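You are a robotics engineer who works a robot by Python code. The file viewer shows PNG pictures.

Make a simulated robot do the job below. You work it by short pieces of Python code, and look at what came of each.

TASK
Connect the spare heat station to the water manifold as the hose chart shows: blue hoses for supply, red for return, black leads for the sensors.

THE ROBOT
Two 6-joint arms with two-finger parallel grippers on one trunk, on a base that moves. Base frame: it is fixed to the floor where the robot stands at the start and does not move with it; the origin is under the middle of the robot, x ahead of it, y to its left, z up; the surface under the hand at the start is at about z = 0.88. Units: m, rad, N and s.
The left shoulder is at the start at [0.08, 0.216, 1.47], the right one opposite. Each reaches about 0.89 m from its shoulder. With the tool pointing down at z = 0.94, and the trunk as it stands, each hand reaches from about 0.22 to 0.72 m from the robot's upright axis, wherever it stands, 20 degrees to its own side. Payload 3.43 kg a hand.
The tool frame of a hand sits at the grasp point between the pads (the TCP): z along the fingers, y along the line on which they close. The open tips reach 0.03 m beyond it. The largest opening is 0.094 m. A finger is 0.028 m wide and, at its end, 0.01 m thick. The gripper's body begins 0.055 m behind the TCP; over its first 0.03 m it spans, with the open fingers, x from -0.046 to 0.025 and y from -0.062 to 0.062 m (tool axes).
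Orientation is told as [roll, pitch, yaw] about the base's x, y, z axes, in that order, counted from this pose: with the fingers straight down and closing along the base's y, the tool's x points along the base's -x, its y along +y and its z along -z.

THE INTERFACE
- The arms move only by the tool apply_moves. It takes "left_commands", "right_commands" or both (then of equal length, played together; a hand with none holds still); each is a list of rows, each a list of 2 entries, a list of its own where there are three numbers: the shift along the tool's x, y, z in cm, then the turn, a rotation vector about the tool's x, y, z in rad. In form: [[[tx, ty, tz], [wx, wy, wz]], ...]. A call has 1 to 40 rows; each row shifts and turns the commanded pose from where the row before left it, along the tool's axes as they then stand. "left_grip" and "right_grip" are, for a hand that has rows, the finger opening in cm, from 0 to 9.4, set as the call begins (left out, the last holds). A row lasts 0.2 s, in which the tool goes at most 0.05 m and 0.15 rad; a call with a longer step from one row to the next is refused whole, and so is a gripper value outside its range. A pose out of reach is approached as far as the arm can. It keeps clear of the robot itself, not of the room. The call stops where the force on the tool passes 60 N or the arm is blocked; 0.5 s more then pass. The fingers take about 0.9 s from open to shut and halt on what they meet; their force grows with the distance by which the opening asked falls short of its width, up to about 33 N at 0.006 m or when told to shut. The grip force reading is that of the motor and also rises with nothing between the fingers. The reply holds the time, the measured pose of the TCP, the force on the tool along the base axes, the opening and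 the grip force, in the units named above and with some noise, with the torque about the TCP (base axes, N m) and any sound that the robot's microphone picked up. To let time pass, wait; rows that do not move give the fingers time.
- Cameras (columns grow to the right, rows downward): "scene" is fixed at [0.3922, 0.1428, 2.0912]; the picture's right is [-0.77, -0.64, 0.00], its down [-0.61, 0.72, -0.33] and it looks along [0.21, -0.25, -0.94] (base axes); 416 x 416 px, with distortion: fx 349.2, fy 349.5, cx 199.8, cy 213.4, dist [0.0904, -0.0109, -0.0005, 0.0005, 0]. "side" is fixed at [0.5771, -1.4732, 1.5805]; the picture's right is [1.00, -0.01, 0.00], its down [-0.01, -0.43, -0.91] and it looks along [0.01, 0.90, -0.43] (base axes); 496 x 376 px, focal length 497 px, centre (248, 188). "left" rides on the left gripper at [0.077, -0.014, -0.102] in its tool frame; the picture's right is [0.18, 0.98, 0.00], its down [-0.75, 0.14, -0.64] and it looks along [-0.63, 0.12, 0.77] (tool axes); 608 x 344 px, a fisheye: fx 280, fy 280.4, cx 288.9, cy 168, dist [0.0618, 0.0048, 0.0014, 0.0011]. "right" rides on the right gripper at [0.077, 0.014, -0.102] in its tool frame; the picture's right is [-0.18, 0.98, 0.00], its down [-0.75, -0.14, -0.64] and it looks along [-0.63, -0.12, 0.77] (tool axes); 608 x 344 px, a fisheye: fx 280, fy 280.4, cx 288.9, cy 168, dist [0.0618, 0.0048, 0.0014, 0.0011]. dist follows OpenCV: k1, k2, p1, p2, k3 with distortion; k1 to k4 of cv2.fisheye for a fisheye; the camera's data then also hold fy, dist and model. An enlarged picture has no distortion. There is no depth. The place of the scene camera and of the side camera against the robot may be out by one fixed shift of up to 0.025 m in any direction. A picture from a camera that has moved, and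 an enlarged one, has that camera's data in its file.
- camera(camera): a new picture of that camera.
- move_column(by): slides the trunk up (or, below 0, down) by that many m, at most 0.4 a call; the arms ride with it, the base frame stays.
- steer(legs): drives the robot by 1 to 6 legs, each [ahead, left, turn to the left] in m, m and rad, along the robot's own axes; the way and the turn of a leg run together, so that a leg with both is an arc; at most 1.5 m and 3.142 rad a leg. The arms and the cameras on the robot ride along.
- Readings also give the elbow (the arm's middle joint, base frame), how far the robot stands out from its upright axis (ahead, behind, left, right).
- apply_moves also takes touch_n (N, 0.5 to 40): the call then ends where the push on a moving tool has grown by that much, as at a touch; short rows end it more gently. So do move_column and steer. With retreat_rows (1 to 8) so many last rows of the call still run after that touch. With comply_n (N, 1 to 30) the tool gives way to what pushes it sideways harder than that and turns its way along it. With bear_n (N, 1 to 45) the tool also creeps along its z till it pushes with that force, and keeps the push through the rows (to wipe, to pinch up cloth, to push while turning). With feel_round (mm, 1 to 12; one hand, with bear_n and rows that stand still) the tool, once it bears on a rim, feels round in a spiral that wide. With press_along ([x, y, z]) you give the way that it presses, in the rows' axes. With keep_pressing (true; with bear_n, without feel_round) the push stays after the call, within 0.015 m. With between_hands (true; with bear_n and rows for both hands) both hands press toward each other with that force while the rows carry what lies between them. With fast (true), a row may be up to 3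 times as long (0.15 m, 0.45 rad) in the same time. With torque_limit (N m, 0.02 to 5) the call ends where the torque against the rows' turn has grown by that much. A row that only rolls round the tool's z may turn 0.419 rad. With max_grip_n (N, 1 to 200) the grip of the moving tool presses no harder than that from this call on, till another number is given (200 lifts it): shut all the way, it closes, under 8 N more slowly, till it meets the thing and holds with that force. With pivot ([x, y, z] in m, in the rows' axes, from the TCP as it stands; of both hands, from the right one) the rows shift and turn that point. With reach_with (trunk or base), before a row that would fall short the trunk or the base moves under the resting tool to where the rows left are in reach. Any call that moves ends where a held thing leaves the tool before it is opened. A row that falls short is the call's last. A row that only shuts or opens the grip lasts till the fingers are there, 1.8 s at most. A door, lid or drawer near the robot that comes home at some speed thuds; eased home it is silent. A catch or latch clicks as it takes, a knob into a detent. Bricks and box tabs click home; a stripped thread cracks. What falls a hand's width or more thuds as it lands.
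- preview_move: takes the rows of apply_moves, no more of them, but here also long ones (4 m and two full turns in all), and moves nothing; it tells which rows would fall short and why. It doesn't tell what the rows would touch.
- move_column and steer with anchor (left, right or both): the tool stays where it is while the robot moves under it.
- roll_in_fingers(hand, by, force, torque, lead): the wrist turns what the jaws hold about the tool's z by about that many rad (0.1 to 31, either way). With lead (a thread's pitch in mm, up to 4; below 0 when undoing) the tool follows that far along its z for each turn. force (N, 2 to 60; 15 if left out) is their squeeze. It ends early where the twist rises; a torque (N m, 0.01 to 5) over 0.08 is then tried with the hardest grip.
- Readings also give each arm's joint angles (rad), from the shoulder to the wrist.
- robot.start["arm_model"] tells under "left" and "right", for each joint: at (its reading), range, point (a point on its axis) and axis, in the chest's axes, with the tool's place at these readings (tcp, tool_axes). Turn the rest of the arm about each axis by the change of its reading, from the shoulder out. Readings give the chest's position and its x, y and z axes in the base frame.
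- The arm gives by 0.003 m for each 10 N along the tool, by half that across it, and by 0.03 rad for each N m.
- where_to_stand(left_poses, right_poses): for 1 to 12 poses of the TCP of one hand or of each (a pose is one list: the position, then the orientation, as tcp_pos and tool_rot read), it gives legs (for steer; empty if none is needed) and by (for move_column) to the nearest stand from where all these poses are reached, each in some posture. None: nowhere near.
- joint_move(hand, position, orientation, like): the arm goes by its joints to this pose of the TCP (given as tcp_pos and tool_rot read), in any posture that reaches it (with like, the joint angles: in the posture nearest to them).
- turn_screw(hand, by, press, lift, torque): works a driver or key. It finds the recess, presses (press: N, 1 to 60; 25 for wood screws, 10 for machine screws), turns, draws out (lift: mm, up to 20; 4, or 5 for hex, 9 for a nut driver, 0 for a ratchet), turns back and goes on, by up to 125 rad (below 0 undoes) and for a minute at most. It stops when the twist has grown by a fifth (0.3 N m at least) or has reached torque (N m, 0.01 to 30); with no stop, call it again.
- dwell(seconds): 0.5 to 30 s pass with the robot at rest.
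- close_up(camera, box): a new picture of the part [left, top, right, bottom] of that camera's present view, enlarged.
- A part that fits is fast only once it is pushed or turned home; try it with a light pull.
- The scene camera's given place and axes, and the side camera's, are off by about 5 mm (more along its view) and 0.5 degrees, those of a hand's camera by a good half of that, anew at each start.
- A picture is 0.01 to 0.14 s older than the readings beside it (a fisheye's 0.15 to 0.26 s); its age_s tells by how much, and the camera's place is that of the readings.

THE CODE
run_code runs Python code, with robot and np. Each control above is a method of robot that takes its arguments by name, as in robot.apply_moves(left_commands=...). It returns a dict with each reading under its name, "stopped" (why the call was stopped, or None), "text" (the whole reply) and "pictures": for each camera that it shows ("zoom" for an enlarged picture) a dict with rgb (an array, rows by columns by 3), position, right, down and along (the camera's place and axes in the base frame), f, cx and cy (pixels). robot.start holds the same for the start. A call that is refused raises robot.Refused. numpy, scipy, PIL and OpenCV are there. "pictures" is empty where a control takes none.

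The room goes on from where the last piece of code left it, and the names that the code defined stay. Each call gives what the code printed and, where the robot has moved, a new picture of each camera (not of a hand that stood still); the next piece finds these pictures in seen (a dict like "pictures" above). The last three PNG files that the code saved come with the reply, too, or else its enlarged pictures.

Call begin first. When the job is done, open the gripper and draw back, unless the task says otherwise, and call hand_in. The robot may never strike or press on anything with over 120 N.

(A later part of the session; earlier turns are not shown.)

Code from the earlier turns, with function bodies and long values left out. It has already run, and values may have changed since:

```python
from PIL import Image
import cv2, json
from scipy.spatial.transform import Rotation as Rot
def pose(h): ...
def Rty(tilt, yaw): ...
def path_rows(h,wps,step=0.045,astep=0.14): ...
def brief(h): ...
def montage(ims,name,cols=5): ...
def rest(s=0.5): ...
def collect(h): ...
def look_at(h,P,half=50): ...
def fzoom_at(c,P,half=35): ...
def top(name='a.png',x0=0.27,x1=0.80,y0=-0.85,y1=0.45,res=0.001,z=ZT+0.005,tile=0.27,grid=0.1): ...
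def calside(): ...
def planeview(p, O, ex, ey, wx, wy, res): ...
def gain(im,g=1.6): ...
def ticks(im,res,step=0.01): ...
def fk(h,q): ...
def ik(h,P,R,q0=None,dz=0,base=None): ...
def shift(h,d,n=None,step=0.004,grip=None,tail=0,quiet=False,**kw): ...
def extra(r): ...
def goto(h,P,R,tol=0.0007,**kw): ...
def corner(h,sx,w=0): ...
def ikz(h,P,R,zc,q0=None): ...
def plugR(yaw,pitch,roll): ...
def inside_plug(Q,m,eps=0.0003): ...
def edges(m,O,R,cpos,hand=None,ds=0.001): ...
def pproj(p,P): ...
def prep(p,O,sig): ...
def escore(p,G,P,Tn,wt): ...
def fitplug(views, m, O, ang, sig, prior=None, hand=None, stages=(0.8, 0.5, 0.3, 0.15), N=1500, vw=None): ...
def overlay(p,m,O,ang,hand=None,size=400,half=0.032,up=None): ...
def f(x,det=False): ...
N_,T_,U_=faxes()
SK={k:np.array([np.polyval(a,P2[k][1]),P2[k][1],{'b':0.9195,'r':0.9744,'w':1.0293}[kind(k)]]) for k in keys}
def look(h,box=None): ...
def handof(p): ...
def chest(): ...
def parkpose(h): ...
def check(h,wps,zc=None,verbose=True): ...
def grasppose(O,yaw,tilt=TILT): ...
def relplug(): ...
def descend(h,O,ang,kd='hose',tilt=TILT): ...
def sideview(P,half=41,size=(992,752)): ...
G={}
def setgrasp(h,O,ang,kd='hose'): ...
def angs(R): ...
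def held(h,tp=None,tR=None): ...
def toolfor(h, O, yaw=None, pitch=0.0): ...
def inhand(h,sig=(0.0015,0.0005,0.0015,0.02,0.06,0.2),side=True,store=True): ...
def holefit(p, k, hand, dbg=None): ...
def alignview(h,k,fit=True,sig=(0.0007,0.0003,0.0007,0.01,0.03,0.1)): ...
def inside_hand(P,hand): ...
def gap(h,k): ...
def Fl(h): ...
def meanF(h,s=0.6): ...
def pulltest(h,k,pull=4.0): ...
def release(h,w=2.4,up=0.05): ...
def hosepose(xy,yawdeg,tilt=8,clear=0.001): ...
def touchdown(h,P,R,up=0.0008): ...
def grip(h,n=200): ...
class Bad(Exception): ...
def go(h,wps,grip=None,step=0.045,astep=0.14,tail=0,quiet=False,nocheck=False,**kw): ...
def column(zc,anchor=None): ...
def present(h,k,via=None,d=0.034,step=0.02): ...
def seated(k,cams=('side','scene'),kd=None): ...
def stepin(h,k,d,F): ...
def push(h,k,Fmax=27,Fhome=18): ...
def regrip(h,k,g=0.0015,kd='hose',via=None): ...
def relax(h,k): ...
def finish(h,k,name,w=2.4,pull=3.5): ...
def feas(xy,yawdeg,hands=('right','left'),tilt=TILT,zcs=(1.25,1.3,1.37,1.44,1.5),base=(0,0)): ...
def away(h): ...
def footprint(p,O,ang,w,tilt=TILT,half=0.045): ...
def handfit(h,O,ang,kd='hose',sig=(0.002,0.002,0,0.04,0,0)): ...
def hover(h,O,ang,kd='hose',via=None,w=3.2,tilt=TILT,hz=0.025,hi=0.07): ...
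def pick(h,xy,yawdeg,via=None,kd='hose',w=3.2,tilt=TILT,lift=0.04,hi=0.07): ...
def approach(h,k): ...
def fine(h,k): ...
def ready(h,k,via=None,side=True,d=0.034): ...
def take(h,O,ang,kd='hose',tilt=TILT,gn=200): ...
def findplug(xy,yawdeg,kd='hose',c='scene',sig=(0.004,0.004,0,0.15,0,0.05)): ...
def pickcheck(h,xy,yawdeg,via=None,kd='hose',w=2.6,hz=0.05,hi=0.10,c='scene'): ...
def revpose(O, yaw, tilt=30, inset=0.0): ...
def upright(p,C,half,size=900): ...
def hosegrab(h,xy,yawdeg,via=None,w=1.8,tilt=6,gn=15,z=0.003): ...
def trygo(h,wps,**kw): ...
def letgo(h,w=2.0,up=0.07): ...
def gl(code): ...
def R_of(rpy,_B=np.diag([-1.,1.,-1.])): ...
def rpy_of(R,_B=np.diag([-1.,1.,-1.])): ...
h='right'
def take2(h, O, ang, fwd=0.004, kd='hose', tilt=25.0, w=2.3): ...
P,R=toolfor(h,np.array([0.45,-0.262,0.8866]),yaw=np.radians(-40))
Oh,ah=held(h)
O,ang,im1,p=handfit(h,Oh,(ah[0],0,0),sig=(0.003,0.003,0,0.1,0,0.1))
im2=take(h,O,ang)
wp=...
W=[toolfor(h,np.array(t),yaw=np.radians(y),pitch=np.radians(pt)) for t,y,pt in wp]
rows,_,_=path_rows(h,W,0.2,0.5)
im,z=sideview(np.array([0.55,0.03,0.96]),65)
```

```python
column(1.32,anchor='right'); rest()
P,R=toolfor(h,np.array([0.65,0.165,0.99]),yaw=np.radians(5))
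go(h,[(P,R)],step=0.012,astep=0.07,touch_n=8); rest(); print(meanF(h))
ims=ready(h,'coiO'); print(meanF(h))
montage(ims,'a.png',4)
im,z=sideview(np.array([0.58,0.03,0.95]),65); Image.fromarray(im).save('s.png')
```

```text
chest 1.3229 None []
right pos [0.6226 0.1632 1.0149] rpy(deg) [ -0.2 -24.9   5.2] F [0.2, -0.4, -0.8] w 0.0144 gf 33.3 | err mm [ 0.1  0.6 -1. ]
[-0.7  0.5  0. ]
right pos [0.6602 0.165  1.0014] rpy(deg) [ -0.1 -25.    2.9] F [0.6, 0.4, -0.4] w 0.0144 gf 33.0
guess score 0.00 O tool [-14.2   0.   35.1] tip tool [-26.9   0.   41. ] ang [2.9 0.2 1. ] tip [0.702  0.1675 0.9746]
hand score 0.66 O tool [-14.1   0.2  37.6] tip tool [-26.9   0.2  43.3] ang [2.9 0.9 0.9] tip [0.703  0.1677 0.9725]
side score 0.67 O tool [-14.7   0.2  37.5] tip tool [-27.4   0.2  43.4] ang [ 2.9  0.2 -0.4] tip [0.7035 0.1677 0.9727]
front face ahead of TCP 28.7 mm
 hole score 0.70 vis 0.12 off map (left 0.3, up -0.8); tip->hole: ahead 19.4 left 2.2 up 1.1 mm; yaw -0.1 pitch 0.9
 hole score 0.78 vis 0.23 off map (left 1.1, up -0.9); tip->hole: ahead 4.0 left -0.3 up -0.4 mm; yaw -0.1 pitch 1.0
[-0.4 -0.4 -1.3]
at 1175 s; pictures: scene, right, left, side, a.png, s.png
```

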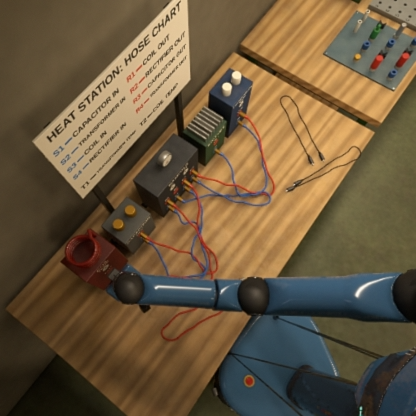

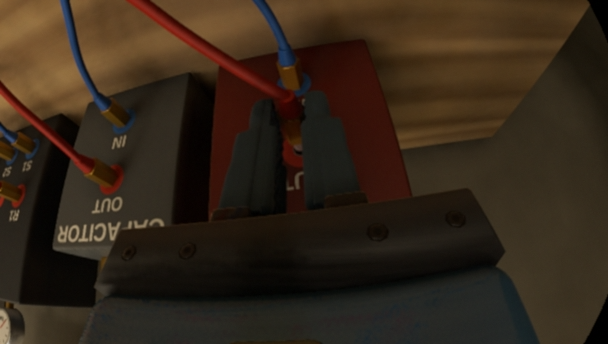

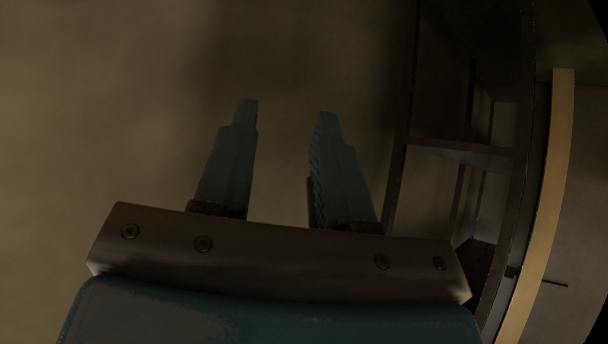

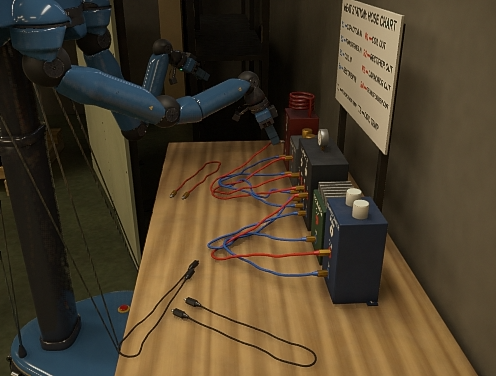

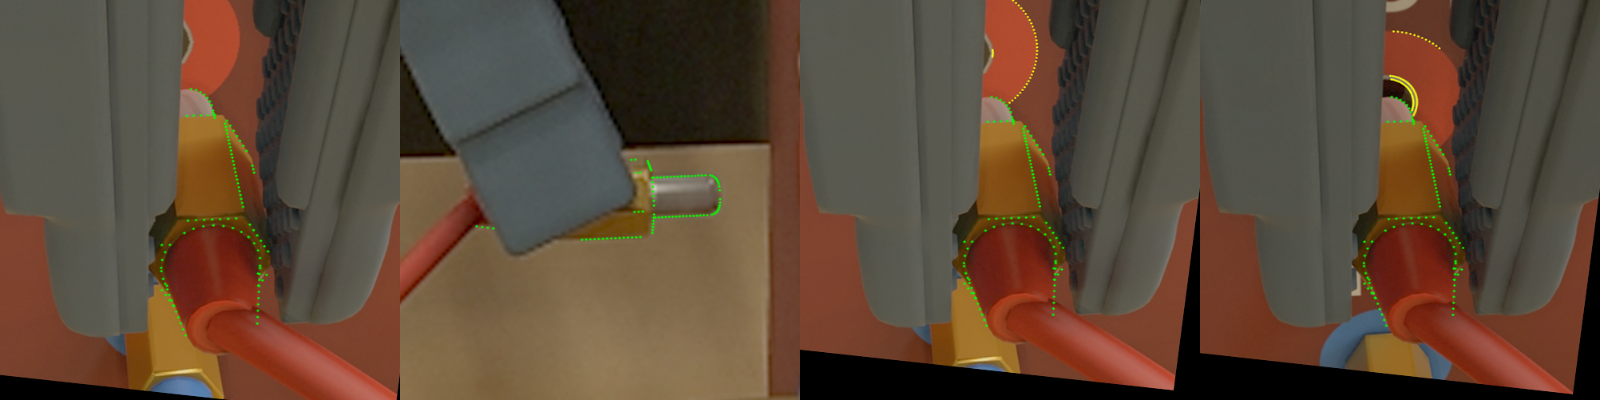

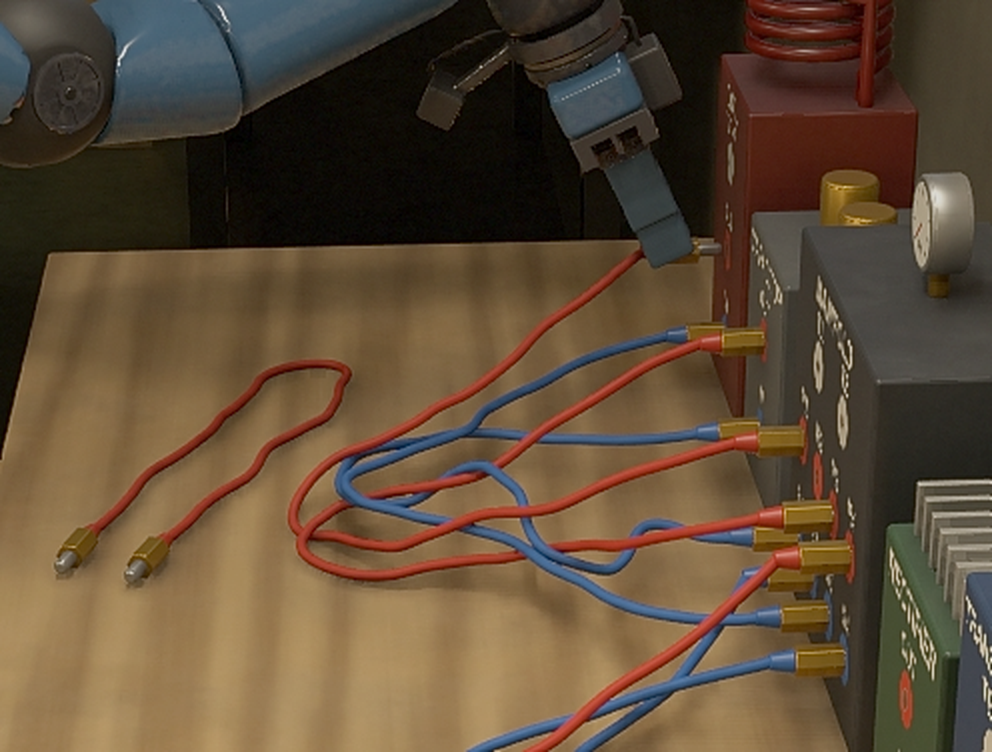

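```python
im=finish(h,'coiO','red 2')
p_,R_=pose(h)
go(h,[((0.60,0.13,1.08),Rty(35,5))],quiet=True); rest()
column(1.42,anchor='right'); rest()
away(h)
ims=seated('coiO')
for k in ('R1','R3','capO','coiI','capI','S1'): seated(k)
montage([im]+[cv2.resize(i,(400,400)) for i in ims],'a.png',3)
top('t.png',0.28,0.80,-0.85,0.30)
```

```text
in: gap 10.2 [-4.9 -1.9 -1.2] 
  push: gap 7.5 [-4.7 -0.5 -1.2] 
  push: gap 5.6 [-8.2  0.8 -1.3] 
  push: gap 4.8 [-12.5  -1.1  -1. ] 
  push: gap 5.1 [-15.4  -2.4  -0.4] 
  push: gap 1.2 [-11.7   0.6  -1.3] ['heard: snap']
  push: gap 1.1 [-15.6  -2.2  -0.8] 
  push: gap -0.2 [-18.7  -2.9   0.5] 
  push: gap -0.4 [-21.7  -2.1   0.3] 
  pull: gap -0.5 [-11.5   1.   -1.3]
  pull: gap -0.4 [-2.   1.7 -1.2]
  pull: gap -1.2 [ 2.8 -0.4 -1.2]
  relaxed: gap -1.2 [ 1.5  1.  -0.7]
right pos [0.6636 0.1692 1.0516] rpy(deg) [ -0.1 -25.1   3. ] F [0.6, 0.1, -0.5] w 0.0235 gf 0.2 | err mm [-0.4  0.7 -0.4]
chest 1.4163 None []
coiO side gap -0.0 pitch 0.2 sc 0.57 | scene gap 0.6 pitch -1.8 sc 0.59
R1 side gap -0.2 pitch -0.3 sc 0.53 | scene gap 0.7 pitch -2.5 sc 0.57
R3 side gap 1.2 pitch -2.7 sc 0.55 | scene gap 0.8 pitch -0.1 sc 0.55
capO side gap 0.2 pitch -0.3 sc 0.51 | scene gap 0.6 pitch 0.2 sc 0.56
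coiI side gap 1.4 pitch -1.0 sc 0.55 | scene gap 0.8 pitch -0.1 sc 0.56
capI side gap 1.1 pitch -0.5 sc 0.57 | scene gap 1.1 pitch -1.5 sc 0.58
S1 side gap 0.8 pitch -1.8 sc 0.63 | scene gap 1.2 pitch -0.2 sc 0.65
at 1207 s; pictures: scene, right, left, side, a.png, t.png
```

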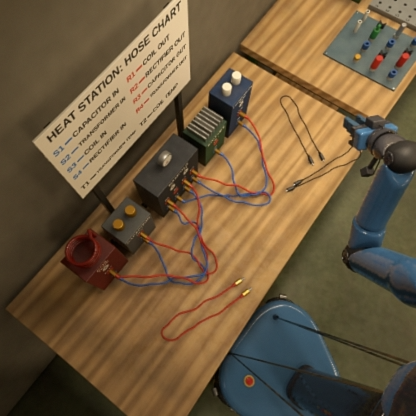

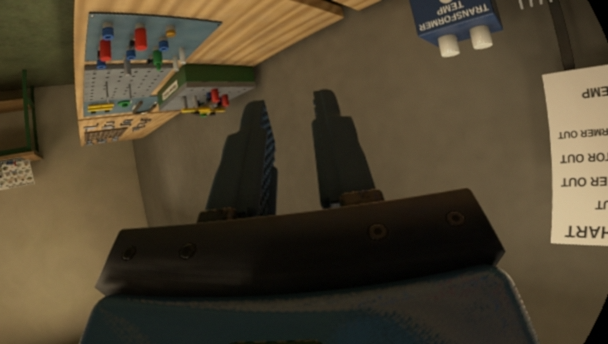

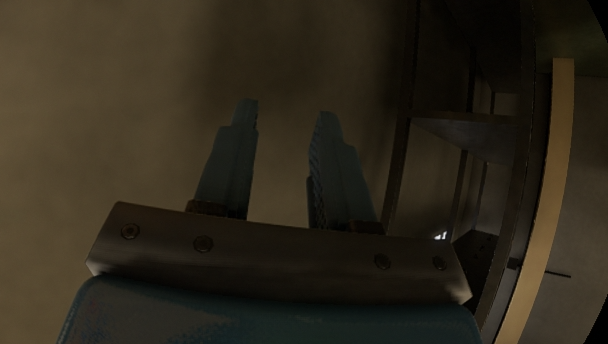

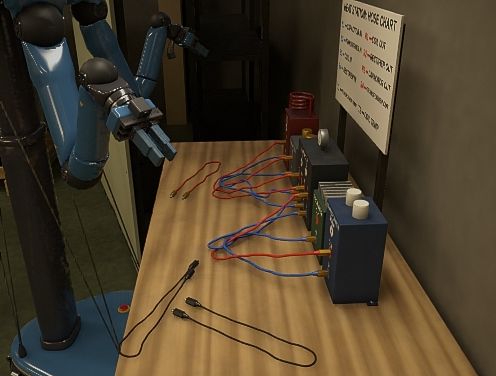

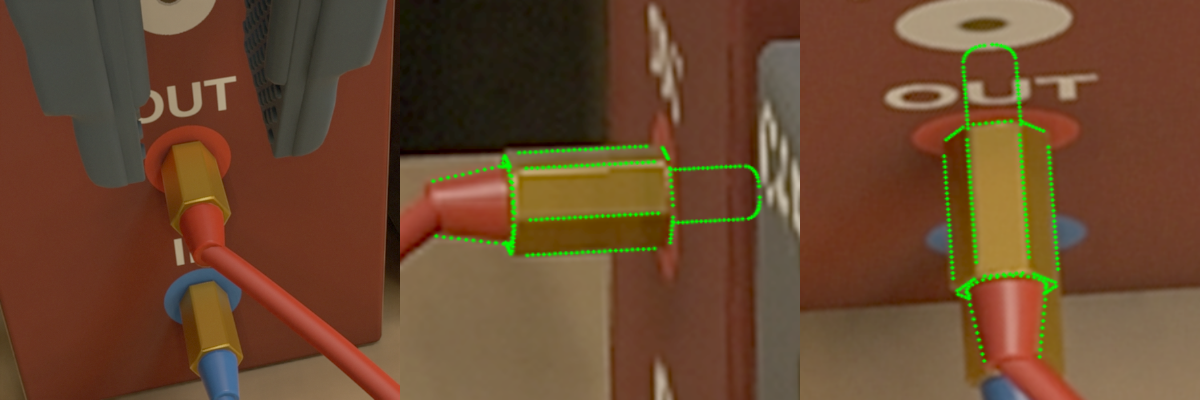

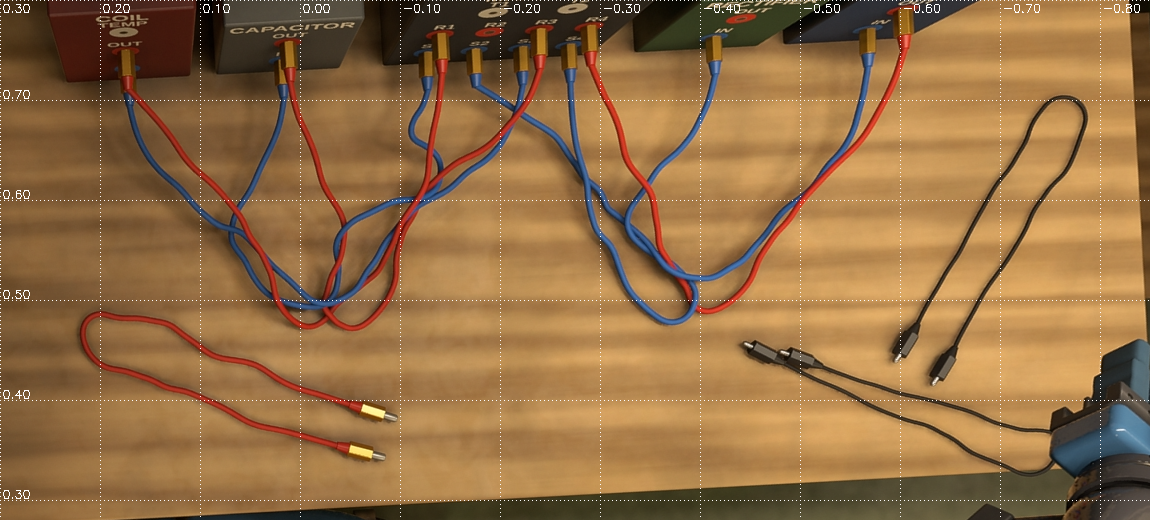

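```python
column(1.56); rest()
OA,aA,imA=findplug((0.387,-0.073),-105)
OB,aB,imB=findplug((0.35,-0.06),-105)
def prev(h,W):
    rows,_,_=path_rows(h,W,0.15,0.4); print(h,robot.preview_move(**{h+'_commands':rows})['text'])
for O_,a_ in ((OA,aA),(OB,aB)):
    P,R=grasppose(O_,a_[0])
    W=[((0.52,-0.30,1.12),Rty(35,-40)),((0.48,-0.15,1.0),Rty(25,-90)),(P+[0,0,0.035],R),(P,R)]
    check('right',W); prev('right',W)
    W=[((0.50,0.25,1.15),Rty(42,-30)),((0.44,0.0,1.03),Rty(28,-90)),(P+[0,0,0.05],R),(P,R)]
    check('left',W); prev('left',W)
montage([imA,imB],'a.png',2)
```

```text
chest 1.5081 None ['right hand out of reach, approached as far as the arm can: row 1']
plug [ 0.386  -0.0829  0.8865] [-106.2    0.     1.7] score 0.69
plug [ 0.3462 -0.0709  0.8865] [-103.1    0.     0.7] score 0.70
check right err 0.000 margin (np.float64(0.05), 5) elbow z 9.00 end q [-0.62  0.18  0.    1.32 -0.27 -1.84  2.45]
right every row is in reach
check left err 0.000 margin (np.float64(0.1), 3) elbow z 9.00 end q [-0.51  0.09  0.    1.43  0.43 -1.43 -1.38]
left every row is in reach
check right err 0.000 margin (np.float64(0.02), 5) elbow z 9.00 end q [-0.72  0.1   0.    1.43 -0.26 -1.88  2.49]
right every row is in reach
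check left err 0.000 margin (np.float64(0.1), 3) elbow z 9.00 end q [-0.54 -0.04  0.    1.58  0.42 -1.42 -1.3 ]
left every row is in reach
at 1209 s; pictures: scene, right, left, side, a.png
```

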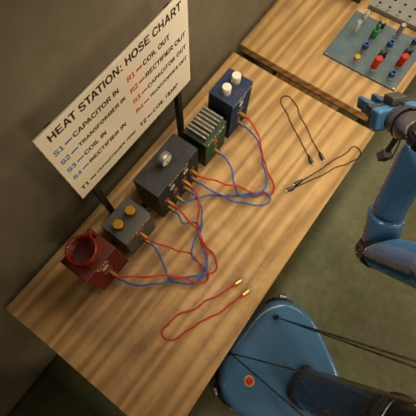

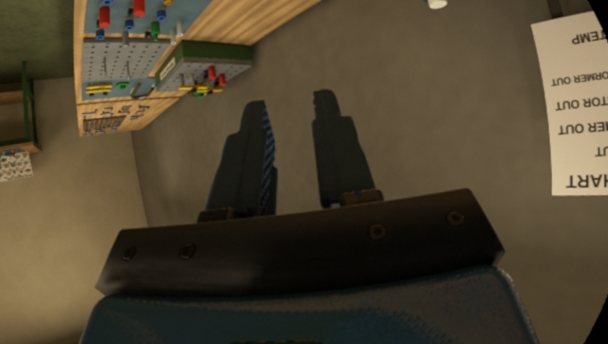

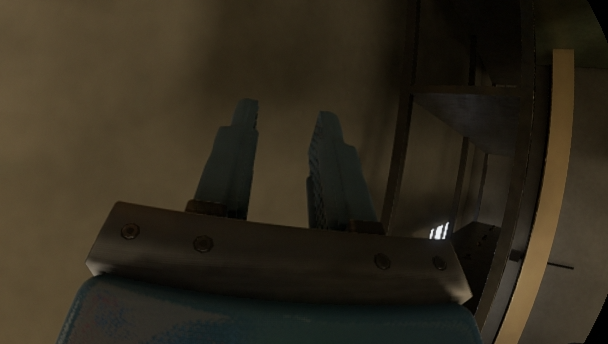

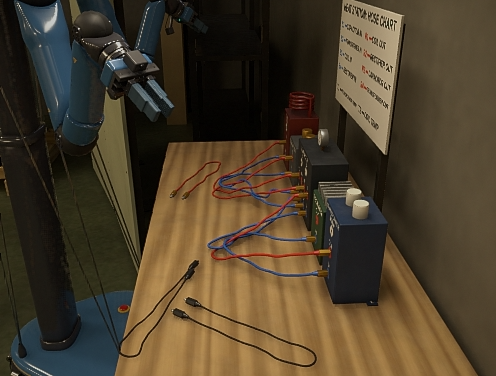

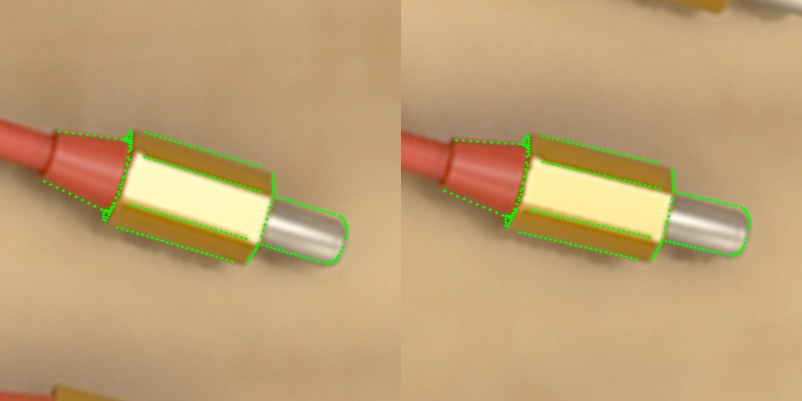

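```python
h='right'
O,ang,im1,p=hover(h,OA,aA,via=[((0.52,-0.30,1.12),Rty(35,-40)),((0.48,-0.15,1.0),Rty(25,-90))],w=2.7,hz=0.025,hi=0.033)
im2=take(h,O,ang)
shift(h,[0,0,0.012],step=0.006,quiet=True); rest()
for tgt,yw in (((0.43,-0.18,0.93),-80),((0.50,-0.25,0.97),-45),((0.58,-0.22,1.0),-15)):
    P,R=toolfor(h,np.array(tgt),yaw=np.radians(yw))
    go(h,[(P,R)],step=0.014,astep=0.09,quiet=True); rest(); print(tgt,meanF(h))
column(1.40,anchor='right'); rest()
P,R=toolfor(h,np.array([0.67,-0.17,0.99]),yaw=np.radians(3))
go(h,[(P,R)],step=0.012,astep=0.07,touch_n=8); rest(); print(meanF(h))
ims=ready(h,'R2'); print(meanF(h))
montage([cv2.resize(i,(400,400)) for i in (im1,im2)]+ims,'a.png',3)
im,z=sideview(np.array([0.55,-0.1,0.93]),65); Image.fromarray(im).save('s.png')
```

```text
hand fit [ 0.3889 -0.0807  0.8865] [-107.3    0.     1.7] score 0.65 moved [2.9 2.2 0. ]
touch z-P -0.5 mm [-0.4, -0.2, 1.4]
hand fit [ 0.3886 -0.0815  0.8865] [-107.5    0.     1.7] score 0.67 moved [-0.3 -0.7  0. ]
dz 0.2; to go along 0.5, left -0.5 mm; yaw off -0.2
right pos [ 0.3958 -0.0569  0.9134] rpy(deg) [  -0.1  -24.8 -107.5] F [0.4, 0.2, 0.5] w 0.0144 gf 32.8
grasp O tool [-11.9   0.   35.1]
(0.43, -0.18, 0.93) [ 0.2  1.  -0.6]
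(0.5, -0.25, 0.97) [0.5 0.4 0.1]
(0.58, -0.22, 1.0) [-0.9  0.2 -1. ]
chest 1.4008 None []
right pos [ 0.6451 -0.1704  1.019 ] rpy(deg) [  0.1 -24.9   3.3] F [-0.9, -0.3, -0.6] w 0.0144 gf 33.6 | err mm [0.6 0.9 2.1]
[-0.5 -0.6 -0.3]
right pos [ 0.6801 -0.1689  1.0008] rpy(deg) [  0.  -24.9   2.7] F [0.4, 0.0, -0.4] w 0.0144 gf 33.1
guess score 0.00 O tool [-11.9  -0.   35.1] tip tool [-24.7   0.   41. ] ang [2.7 0.1 1.8] tip [ 0.7195 -0.1666  0.9736]
hand score 0.71 O tool [-13.6   0.   36.9] tip tool [-26.3  -0.1  42.6] ang [2.3 0.7 1.4] tip [ 0.7217 -0.1666  0.9729]
side score 0.64 O tool [-13.9   0.   36.4] tip tool [-26.6  -0.1  42.2] ang [2.3 0.2 1.1] tip [ 0.7218 -0.1666  0.9734]
front face ahead of TCP 27.8 mm
 hole score 0.83 vis 0.27 off map (left -0.2, up -0.5); tip->hole: ahead 18.1 left 0.4 up 1.0 mm; yaw -0.7 pitch 0.7
 hole score 0.83 vis 0.18 off map (left 0.7, up -0.9); tip->hole: ahead 4.7 left 0.5 up -0.4 mm; yaw -0.7 pitch 0.7
[-1.3 -0.1 -1.2]
at 1247 s; pictures: scene, right, left, side, a.png, s.png
```

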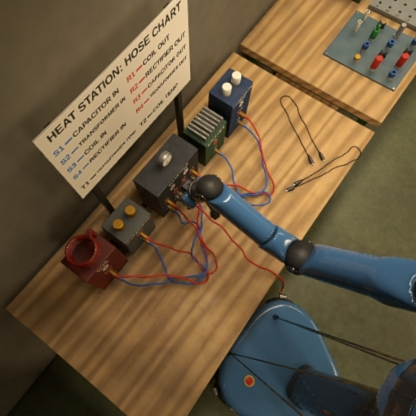

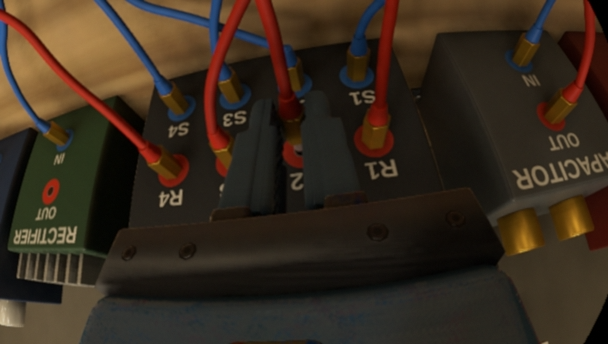

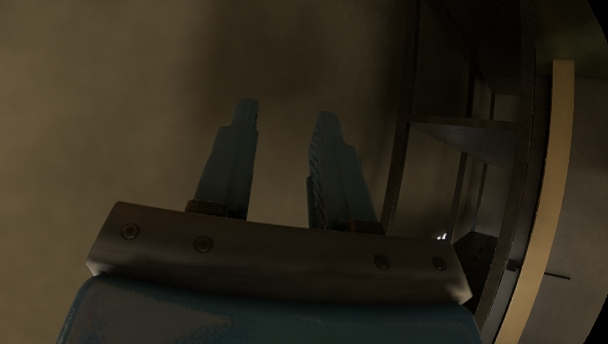

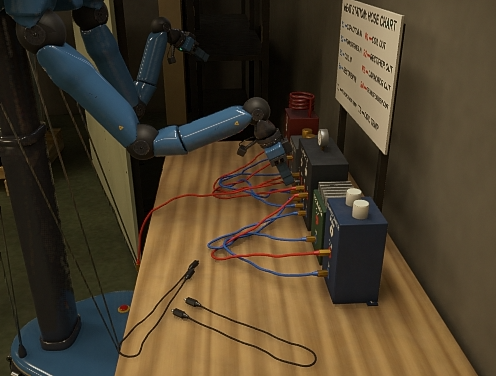

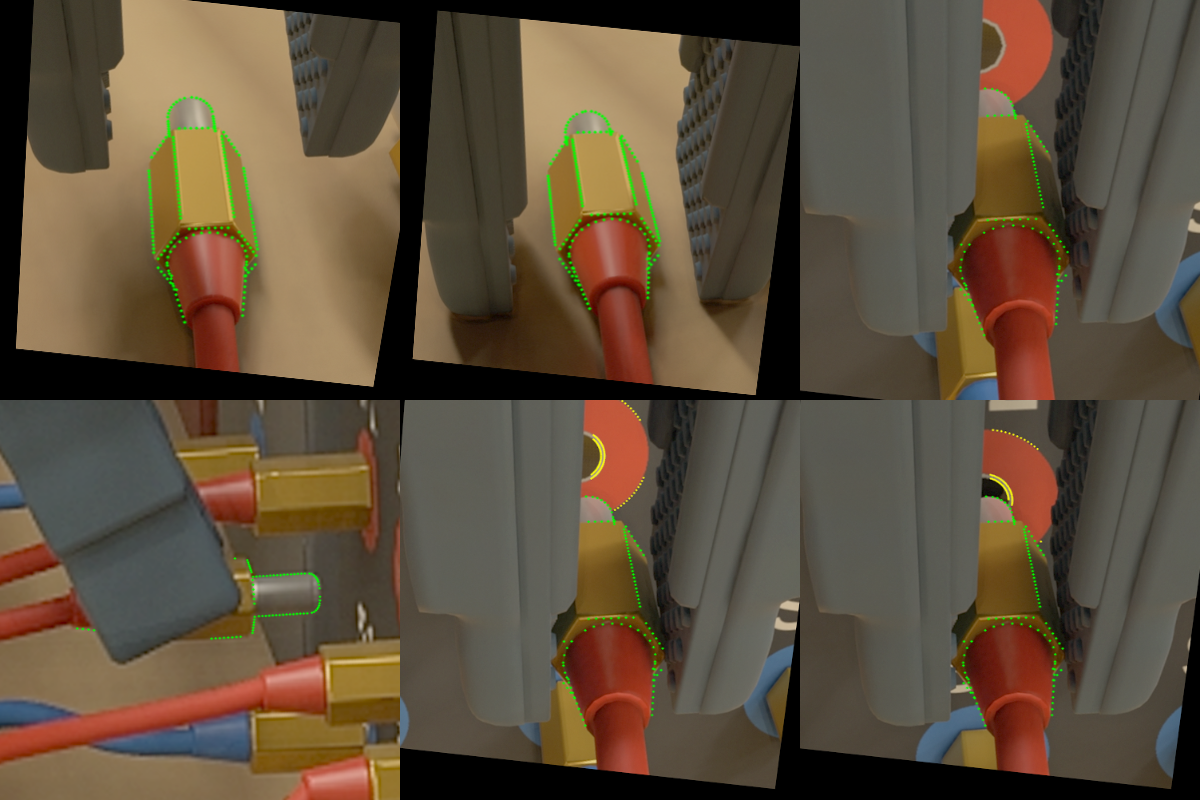

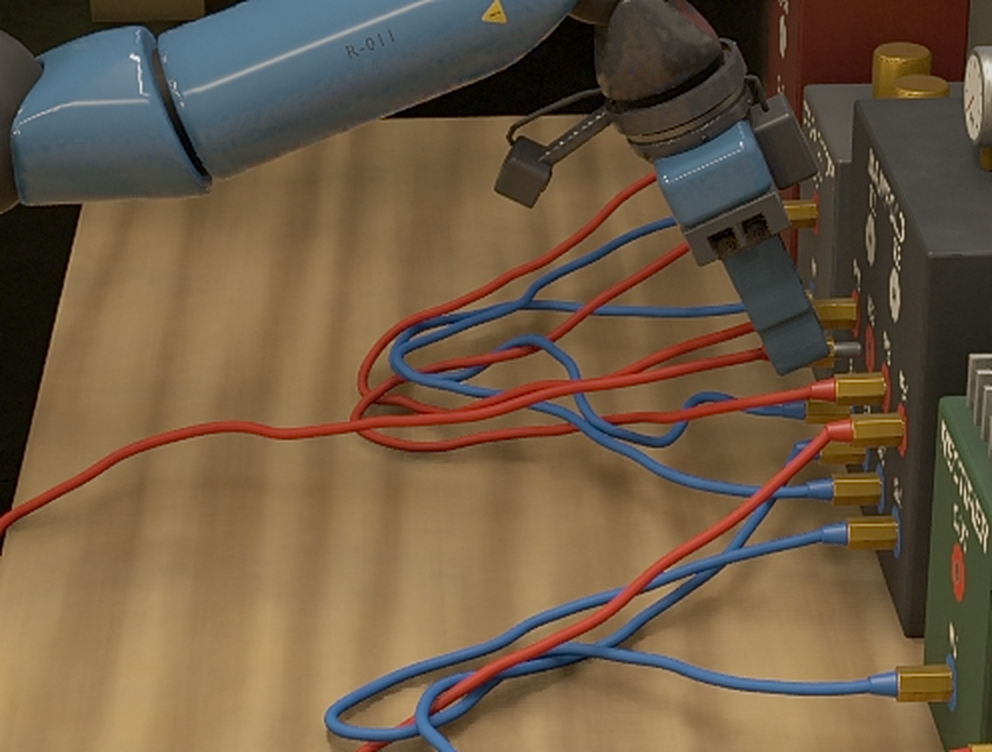

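```python
im=finish(h,'R2','red 1')
away(h)
ims=seated('R2')
montage([im]+[cv2.resize(i,(400,400)) for i in ims],'a.png',3)
top('t.png',0.20,0.80,-0.55,0.15,res=0.0007)
im,z=sideview(np.array([0.38,-0.2,0.85]),65); Image.fromarray(im).save('s.png')
```

```text
in: gap 9.4 [-5.   1.9 -0.9] 
  push: gap 6.5 [-3.8 -0.8 -0.4] 
  push: gap 6.4 [-7.5 -0.   0.9] 
  push: gap 4.9 [-13.1  -1.4   0.5] 
  push: gap 3.5 [-14.5  -0.6   0.6] 
  push: gap 1.1 [-10.6   1.    0.2] ['heard: snap']
  push: gap 0.6 [-17.2  -0.3  -0.4] 
  push: gap -1.1 [-21.   -0.6   0.4] 
  pull: gap -1.1 [-8.5 -0.8  0.6]
  pull: gap -1.7 [-1.2 -0.1 -0.1]
  pull: gap -1.6 [ 2.4 -1.2  1.2]
  pull: gap -1.6 [ 5.5  0.3 -1.4]
  relaxed: gap -1.6 [ 0.4 -0.2  1.9]
right pos [ 0.6822 -0.1659  1.051 ] rpy(deg) [  0.1 -25.1   2.8] F [0.6, -0.3, 0.2] w 0.0235 gf 0.1 | err mm [-1.7  1.9 -0.1]
R2 side gap 0.2 pitch -0.1 sc 0.52 | scene gap 0.4 pitch -1.0 sc 0.60
at 1274 s; pictures: scene, right, side, a.png, t.png, s.png
```

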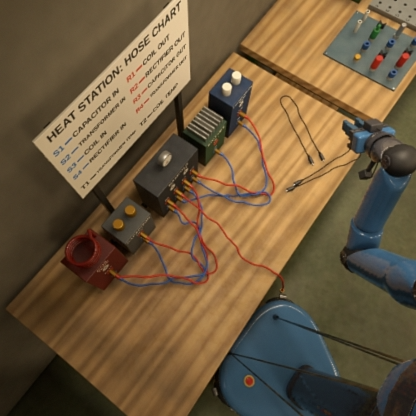

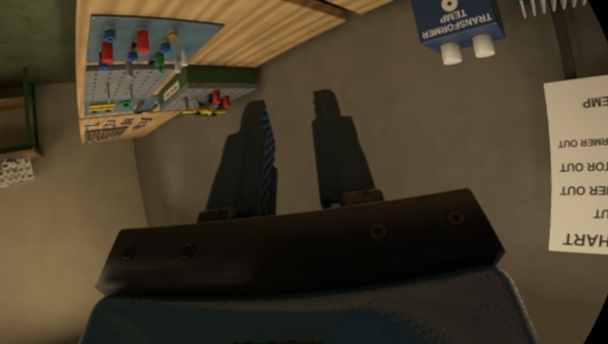

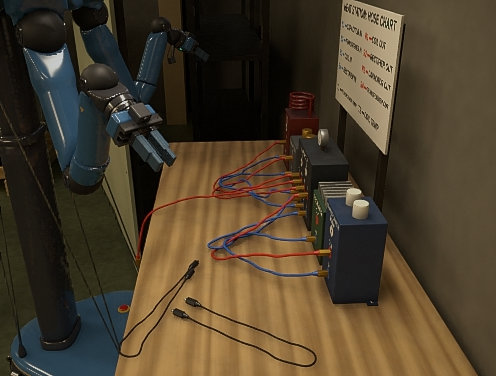

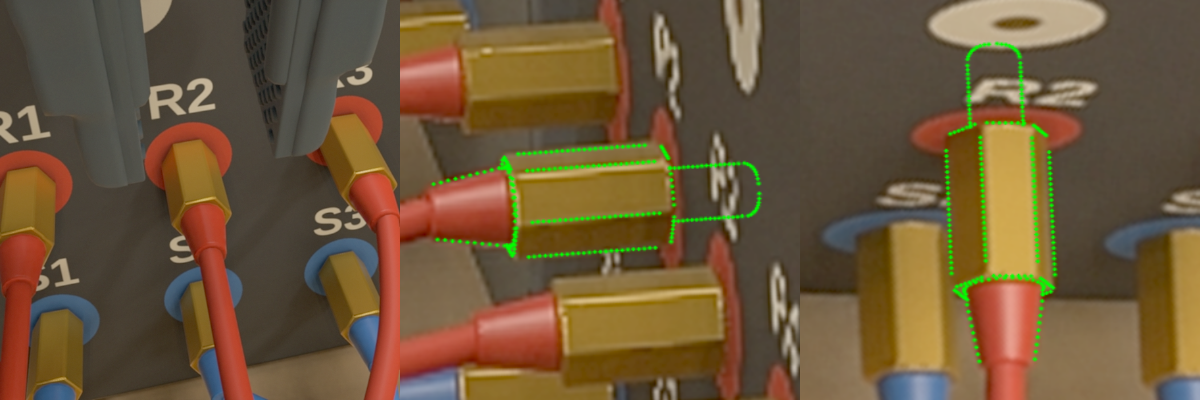

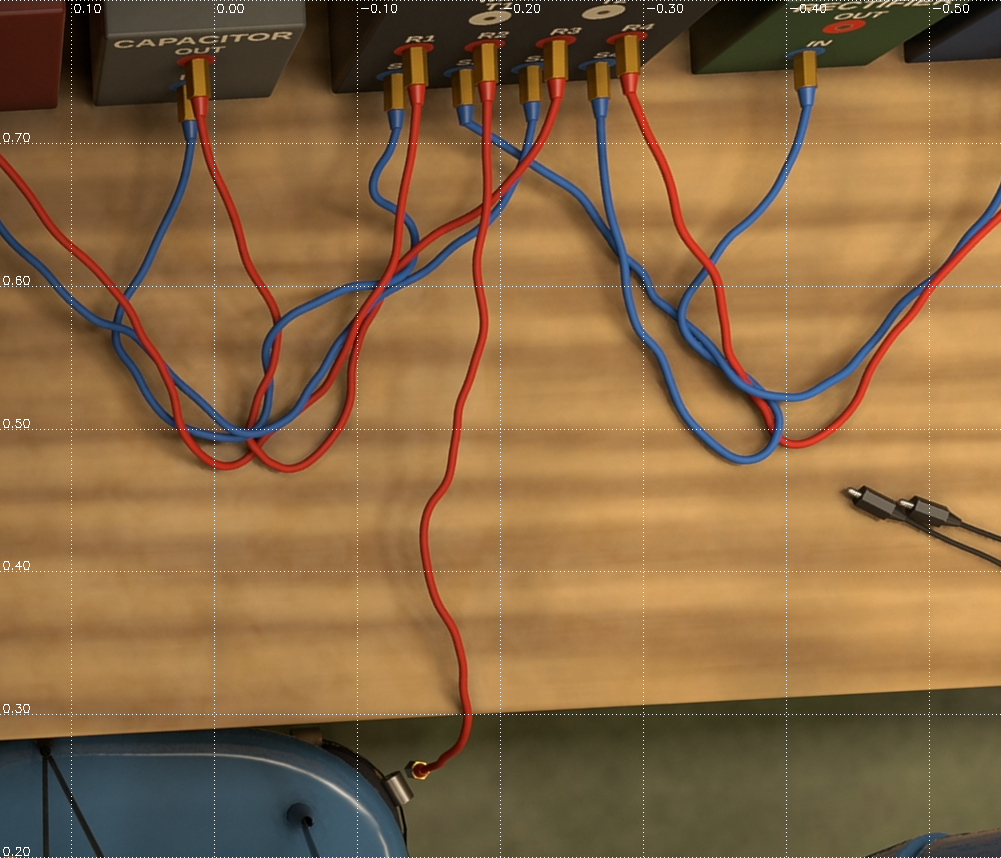

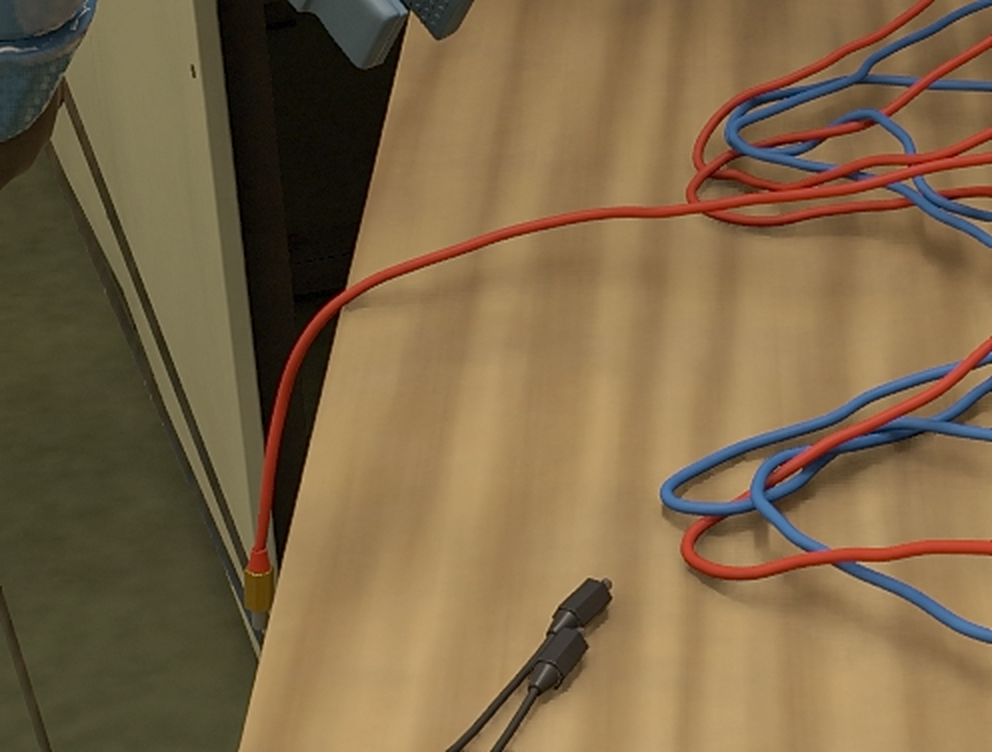

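```python
column(1.505); rest()
def Rlean(lean,az,yaw):  # tool yawed, then leaned so that its fingers point toward azimuth az
    ax=np.array([np.sin(np.radians(az)),-np.cos(np.radians(az)),0]); return Rot.from_rotvec(ax*np.radians(lean)).as_matrix()@Rty(0,yaw)
print(np.allclose(Rlean(25,10,10),Rty(25,10)))
Pg,Rg=hosepose((0.345,-0.165),15,tilt=12,clear=0.003)
Wd=[((0.42,-0.16,1.02),Rlean(25,10,25)),((0.49,-0.17,1.12),Rlean(35,5,55)),((0.46,-0.23,1.12),Rlean(35,0,92)),((0.44,-0.24,1.07),Rlean(25,0,95)),((0.41,-0.19,0.99),Rlean(12,0,95)),((0.395,-0.145,0.935),Rlean(0,0,95))]
W=[((0.45,-0.30,1.12),Rty(42,10)),(Pg+[0.02,0,0.08],Rty(22,15)),(Pg+[0,0,0.04],Rg),(Pg,Rg)]+Wd
for i in range(1,len(W)+1): check(h,W[:i])
prev(h,W)
```

```text
chest 1.498 None []
True
check right err 0.000 margin (np.float64(0.1), 3) elbow z 9.00 end q [ 0.43 -0.18  0.    2.31  0.39 -1.5  -0.51]
check right err 0.000 margin (np.float64(0.1), 3) elbow z 9.00 end q [-0.14 -0.41  0.    2.2   0.05 -1.41 -0.12]
check right err 0.000 margin (np.float64(0.1), 3) elbow z 9.00 end q [-0.17 -0.37  0.    2.09  0.02 -1.5  -0.09]
check right err 0.000 margin (np.float64(0.1), 3) elbow z 9.00 end q [-0.17 -0.37  0.    1.96  0.02 -1.38 -0.09]
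check right err 0.000 margin (np.float64(0.1), 3) elbow z 9.00 end q [-0.15 -0.25  0.    2.15  0.01 -1.46 -0.28]
check right err 0.000 margin (np.float64(0.1), 3) elbow z 9.00 end q [-0.12 -0.06  0.    2.25 -0.02 -1.58 -0.85]
check right err 0.000 margin (np.float64(0.1), 3) elbow z 9.00 end q [ 0.06 -0.15  0.    2.34  0.03 -1.58 -1.65]
check right err 0.000 margin (np.float64(0.1), 3) elbow z 9.00 end q [ 0.09 -0.16  0.    2.24  0.04 -1.64 -1.74]
check right err 0.000 margin (np.float64(0.1), 3) elbow z 9.00 end q [-0.09 -0.17  0.    2.03 -0.02 -1.65 -1.58]
check right err 0.000 margin (np.float64(0.1), 3) elbow z 9.00 end q [-0.22 -0.09  0.    1.8   0.   -1.71 -1.44]
right every row is in reach
at 1277 s; pictures: scene, right, left, side
```

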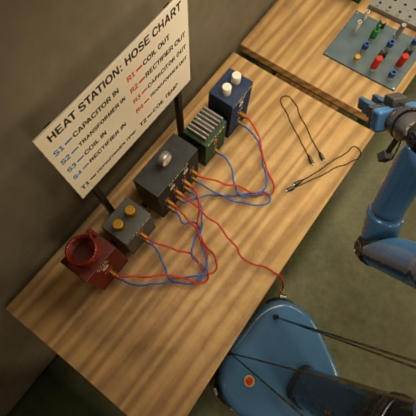

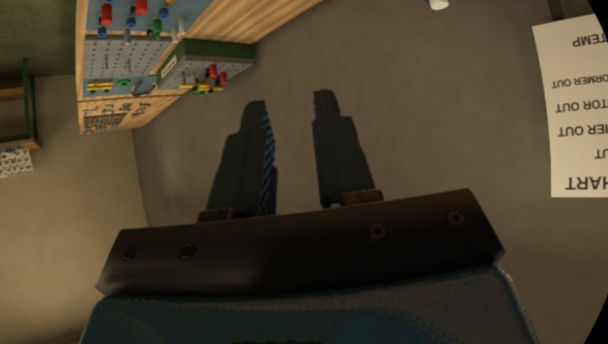

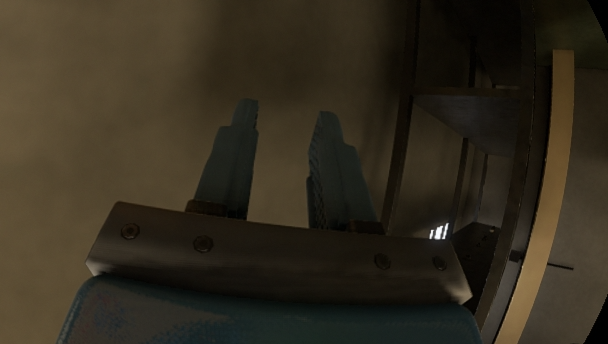

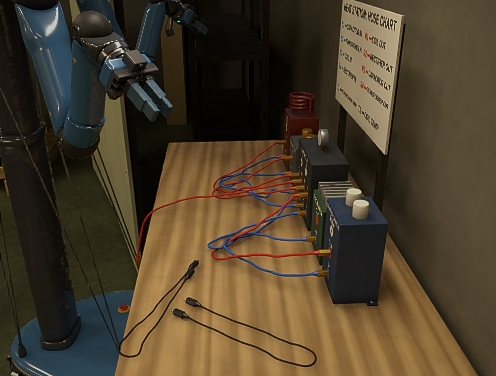

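```python
go(h,W[:3],grip=3.0,step=0.035); rest()
go(h,[(Pg+[0,0,0.002],Rg)],step=0.008,touch_n=4); rest()
p=look(h)
im,z=sideview(np.array([0.35,-0.17,0.88]),50); Image.fromarray(im).save('s.png')
Image.fromarray(gain(look_at(h,pose(h)[0]+pose(h)[1][:,2]*0.02,110)['rgb'][::-1,::-1],1.3)).save('a.png')
```

```text
right pos [ 0.338  -0.1668  0.9554] rpy(deg) [ -0.1 -12.   14.9] F [0.4, -0.9, -0.3] w 0.0294 gf 0.0 | err mm [-1.6 -0.3  0.4]
right pos [ 0.3399 -0.1656  0.9148] rpy(deg) [ -0.2 -12.   15.5] F [-0.8, 0.5, 0.3] w 0.0294 gf 0.0 | err mm [ 0.3  0.9 -2.2]
at 1284 s; pictures: scene, right, side, s.png, a.png
```

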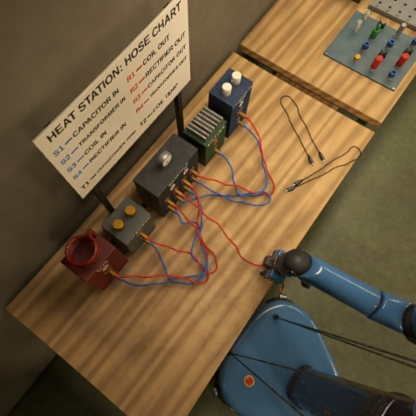

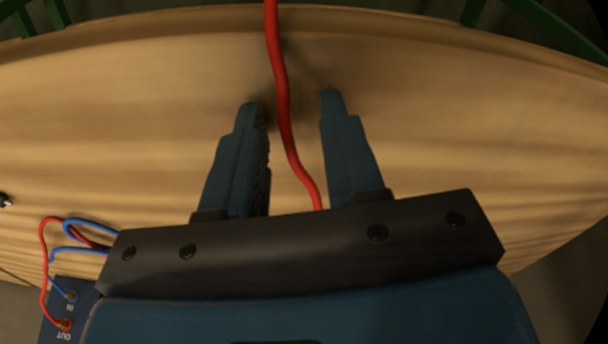

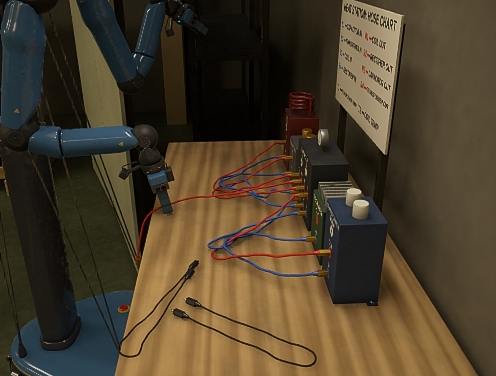

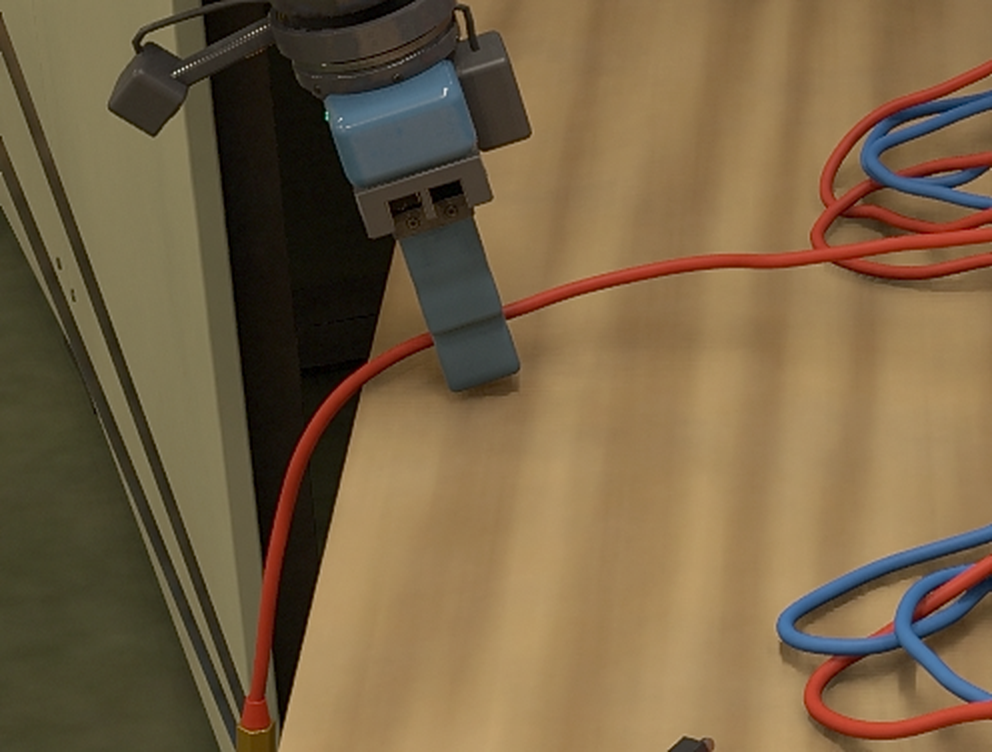

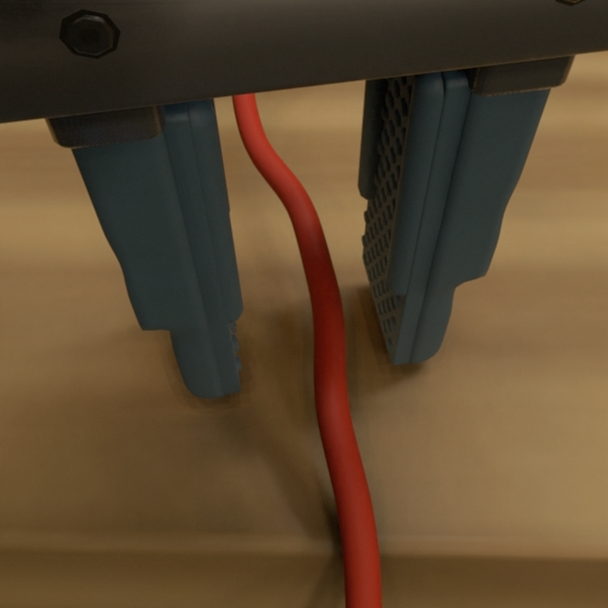

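```python
w=grip(h,15)
W1=[((0.365,-0.165,1.0),Rlean(22,12,15)),((0.41,-0.165,1.08),Rlean(33,10,20)),((0.47,-0.17,1.14),Rlean(37,5,40))]
check(h,W1+Wd[1:])
for w_ in W1:
    go(h,[w_],step=0.01,astep=0.06,touch_n=6,quiet=True); rest(1.0); print(brief(h))
im,z=sideview(np.array([0.45,-0.17,0.99]),75); Image.fromarray(im).save('s.png')
```

```text
right pos [ 0.3403 -0.1656  0.915 ] rpy(deg) [ -0.1 -12.   15.4] F [0.4, 0.4, 1.0] w 0.0054 gf 17.7
check right err 0.000 margin (np.float64(0.21), 3) elbow z 9.00 end q [-0.22 -0.09  0.    1.8   0.   -1.71 -1.44]
right pos [ 0.3639 -0.166   1.0018] rpy(deg) [ -0.8 -21.5  15.1] F [-0.9, 0.0, -0.6] w 0.0054 gf 17.4
right pos [ 0.4106 -0.1655  1.0794] rpy(deg) [ -6.5 -32.8  21.8] F [0.8, 0.2, -0.3] w 0.0054 gf 17.8
right pos [ 0.4688 -0.1688  1.1395] rpy(deg) [-23.6 -29.5  46.2] F [-0.3, 0.6, -0.3] w 0.0054 gf 17.8
at 1302 s; pictures: scene, right, side, s.png
```

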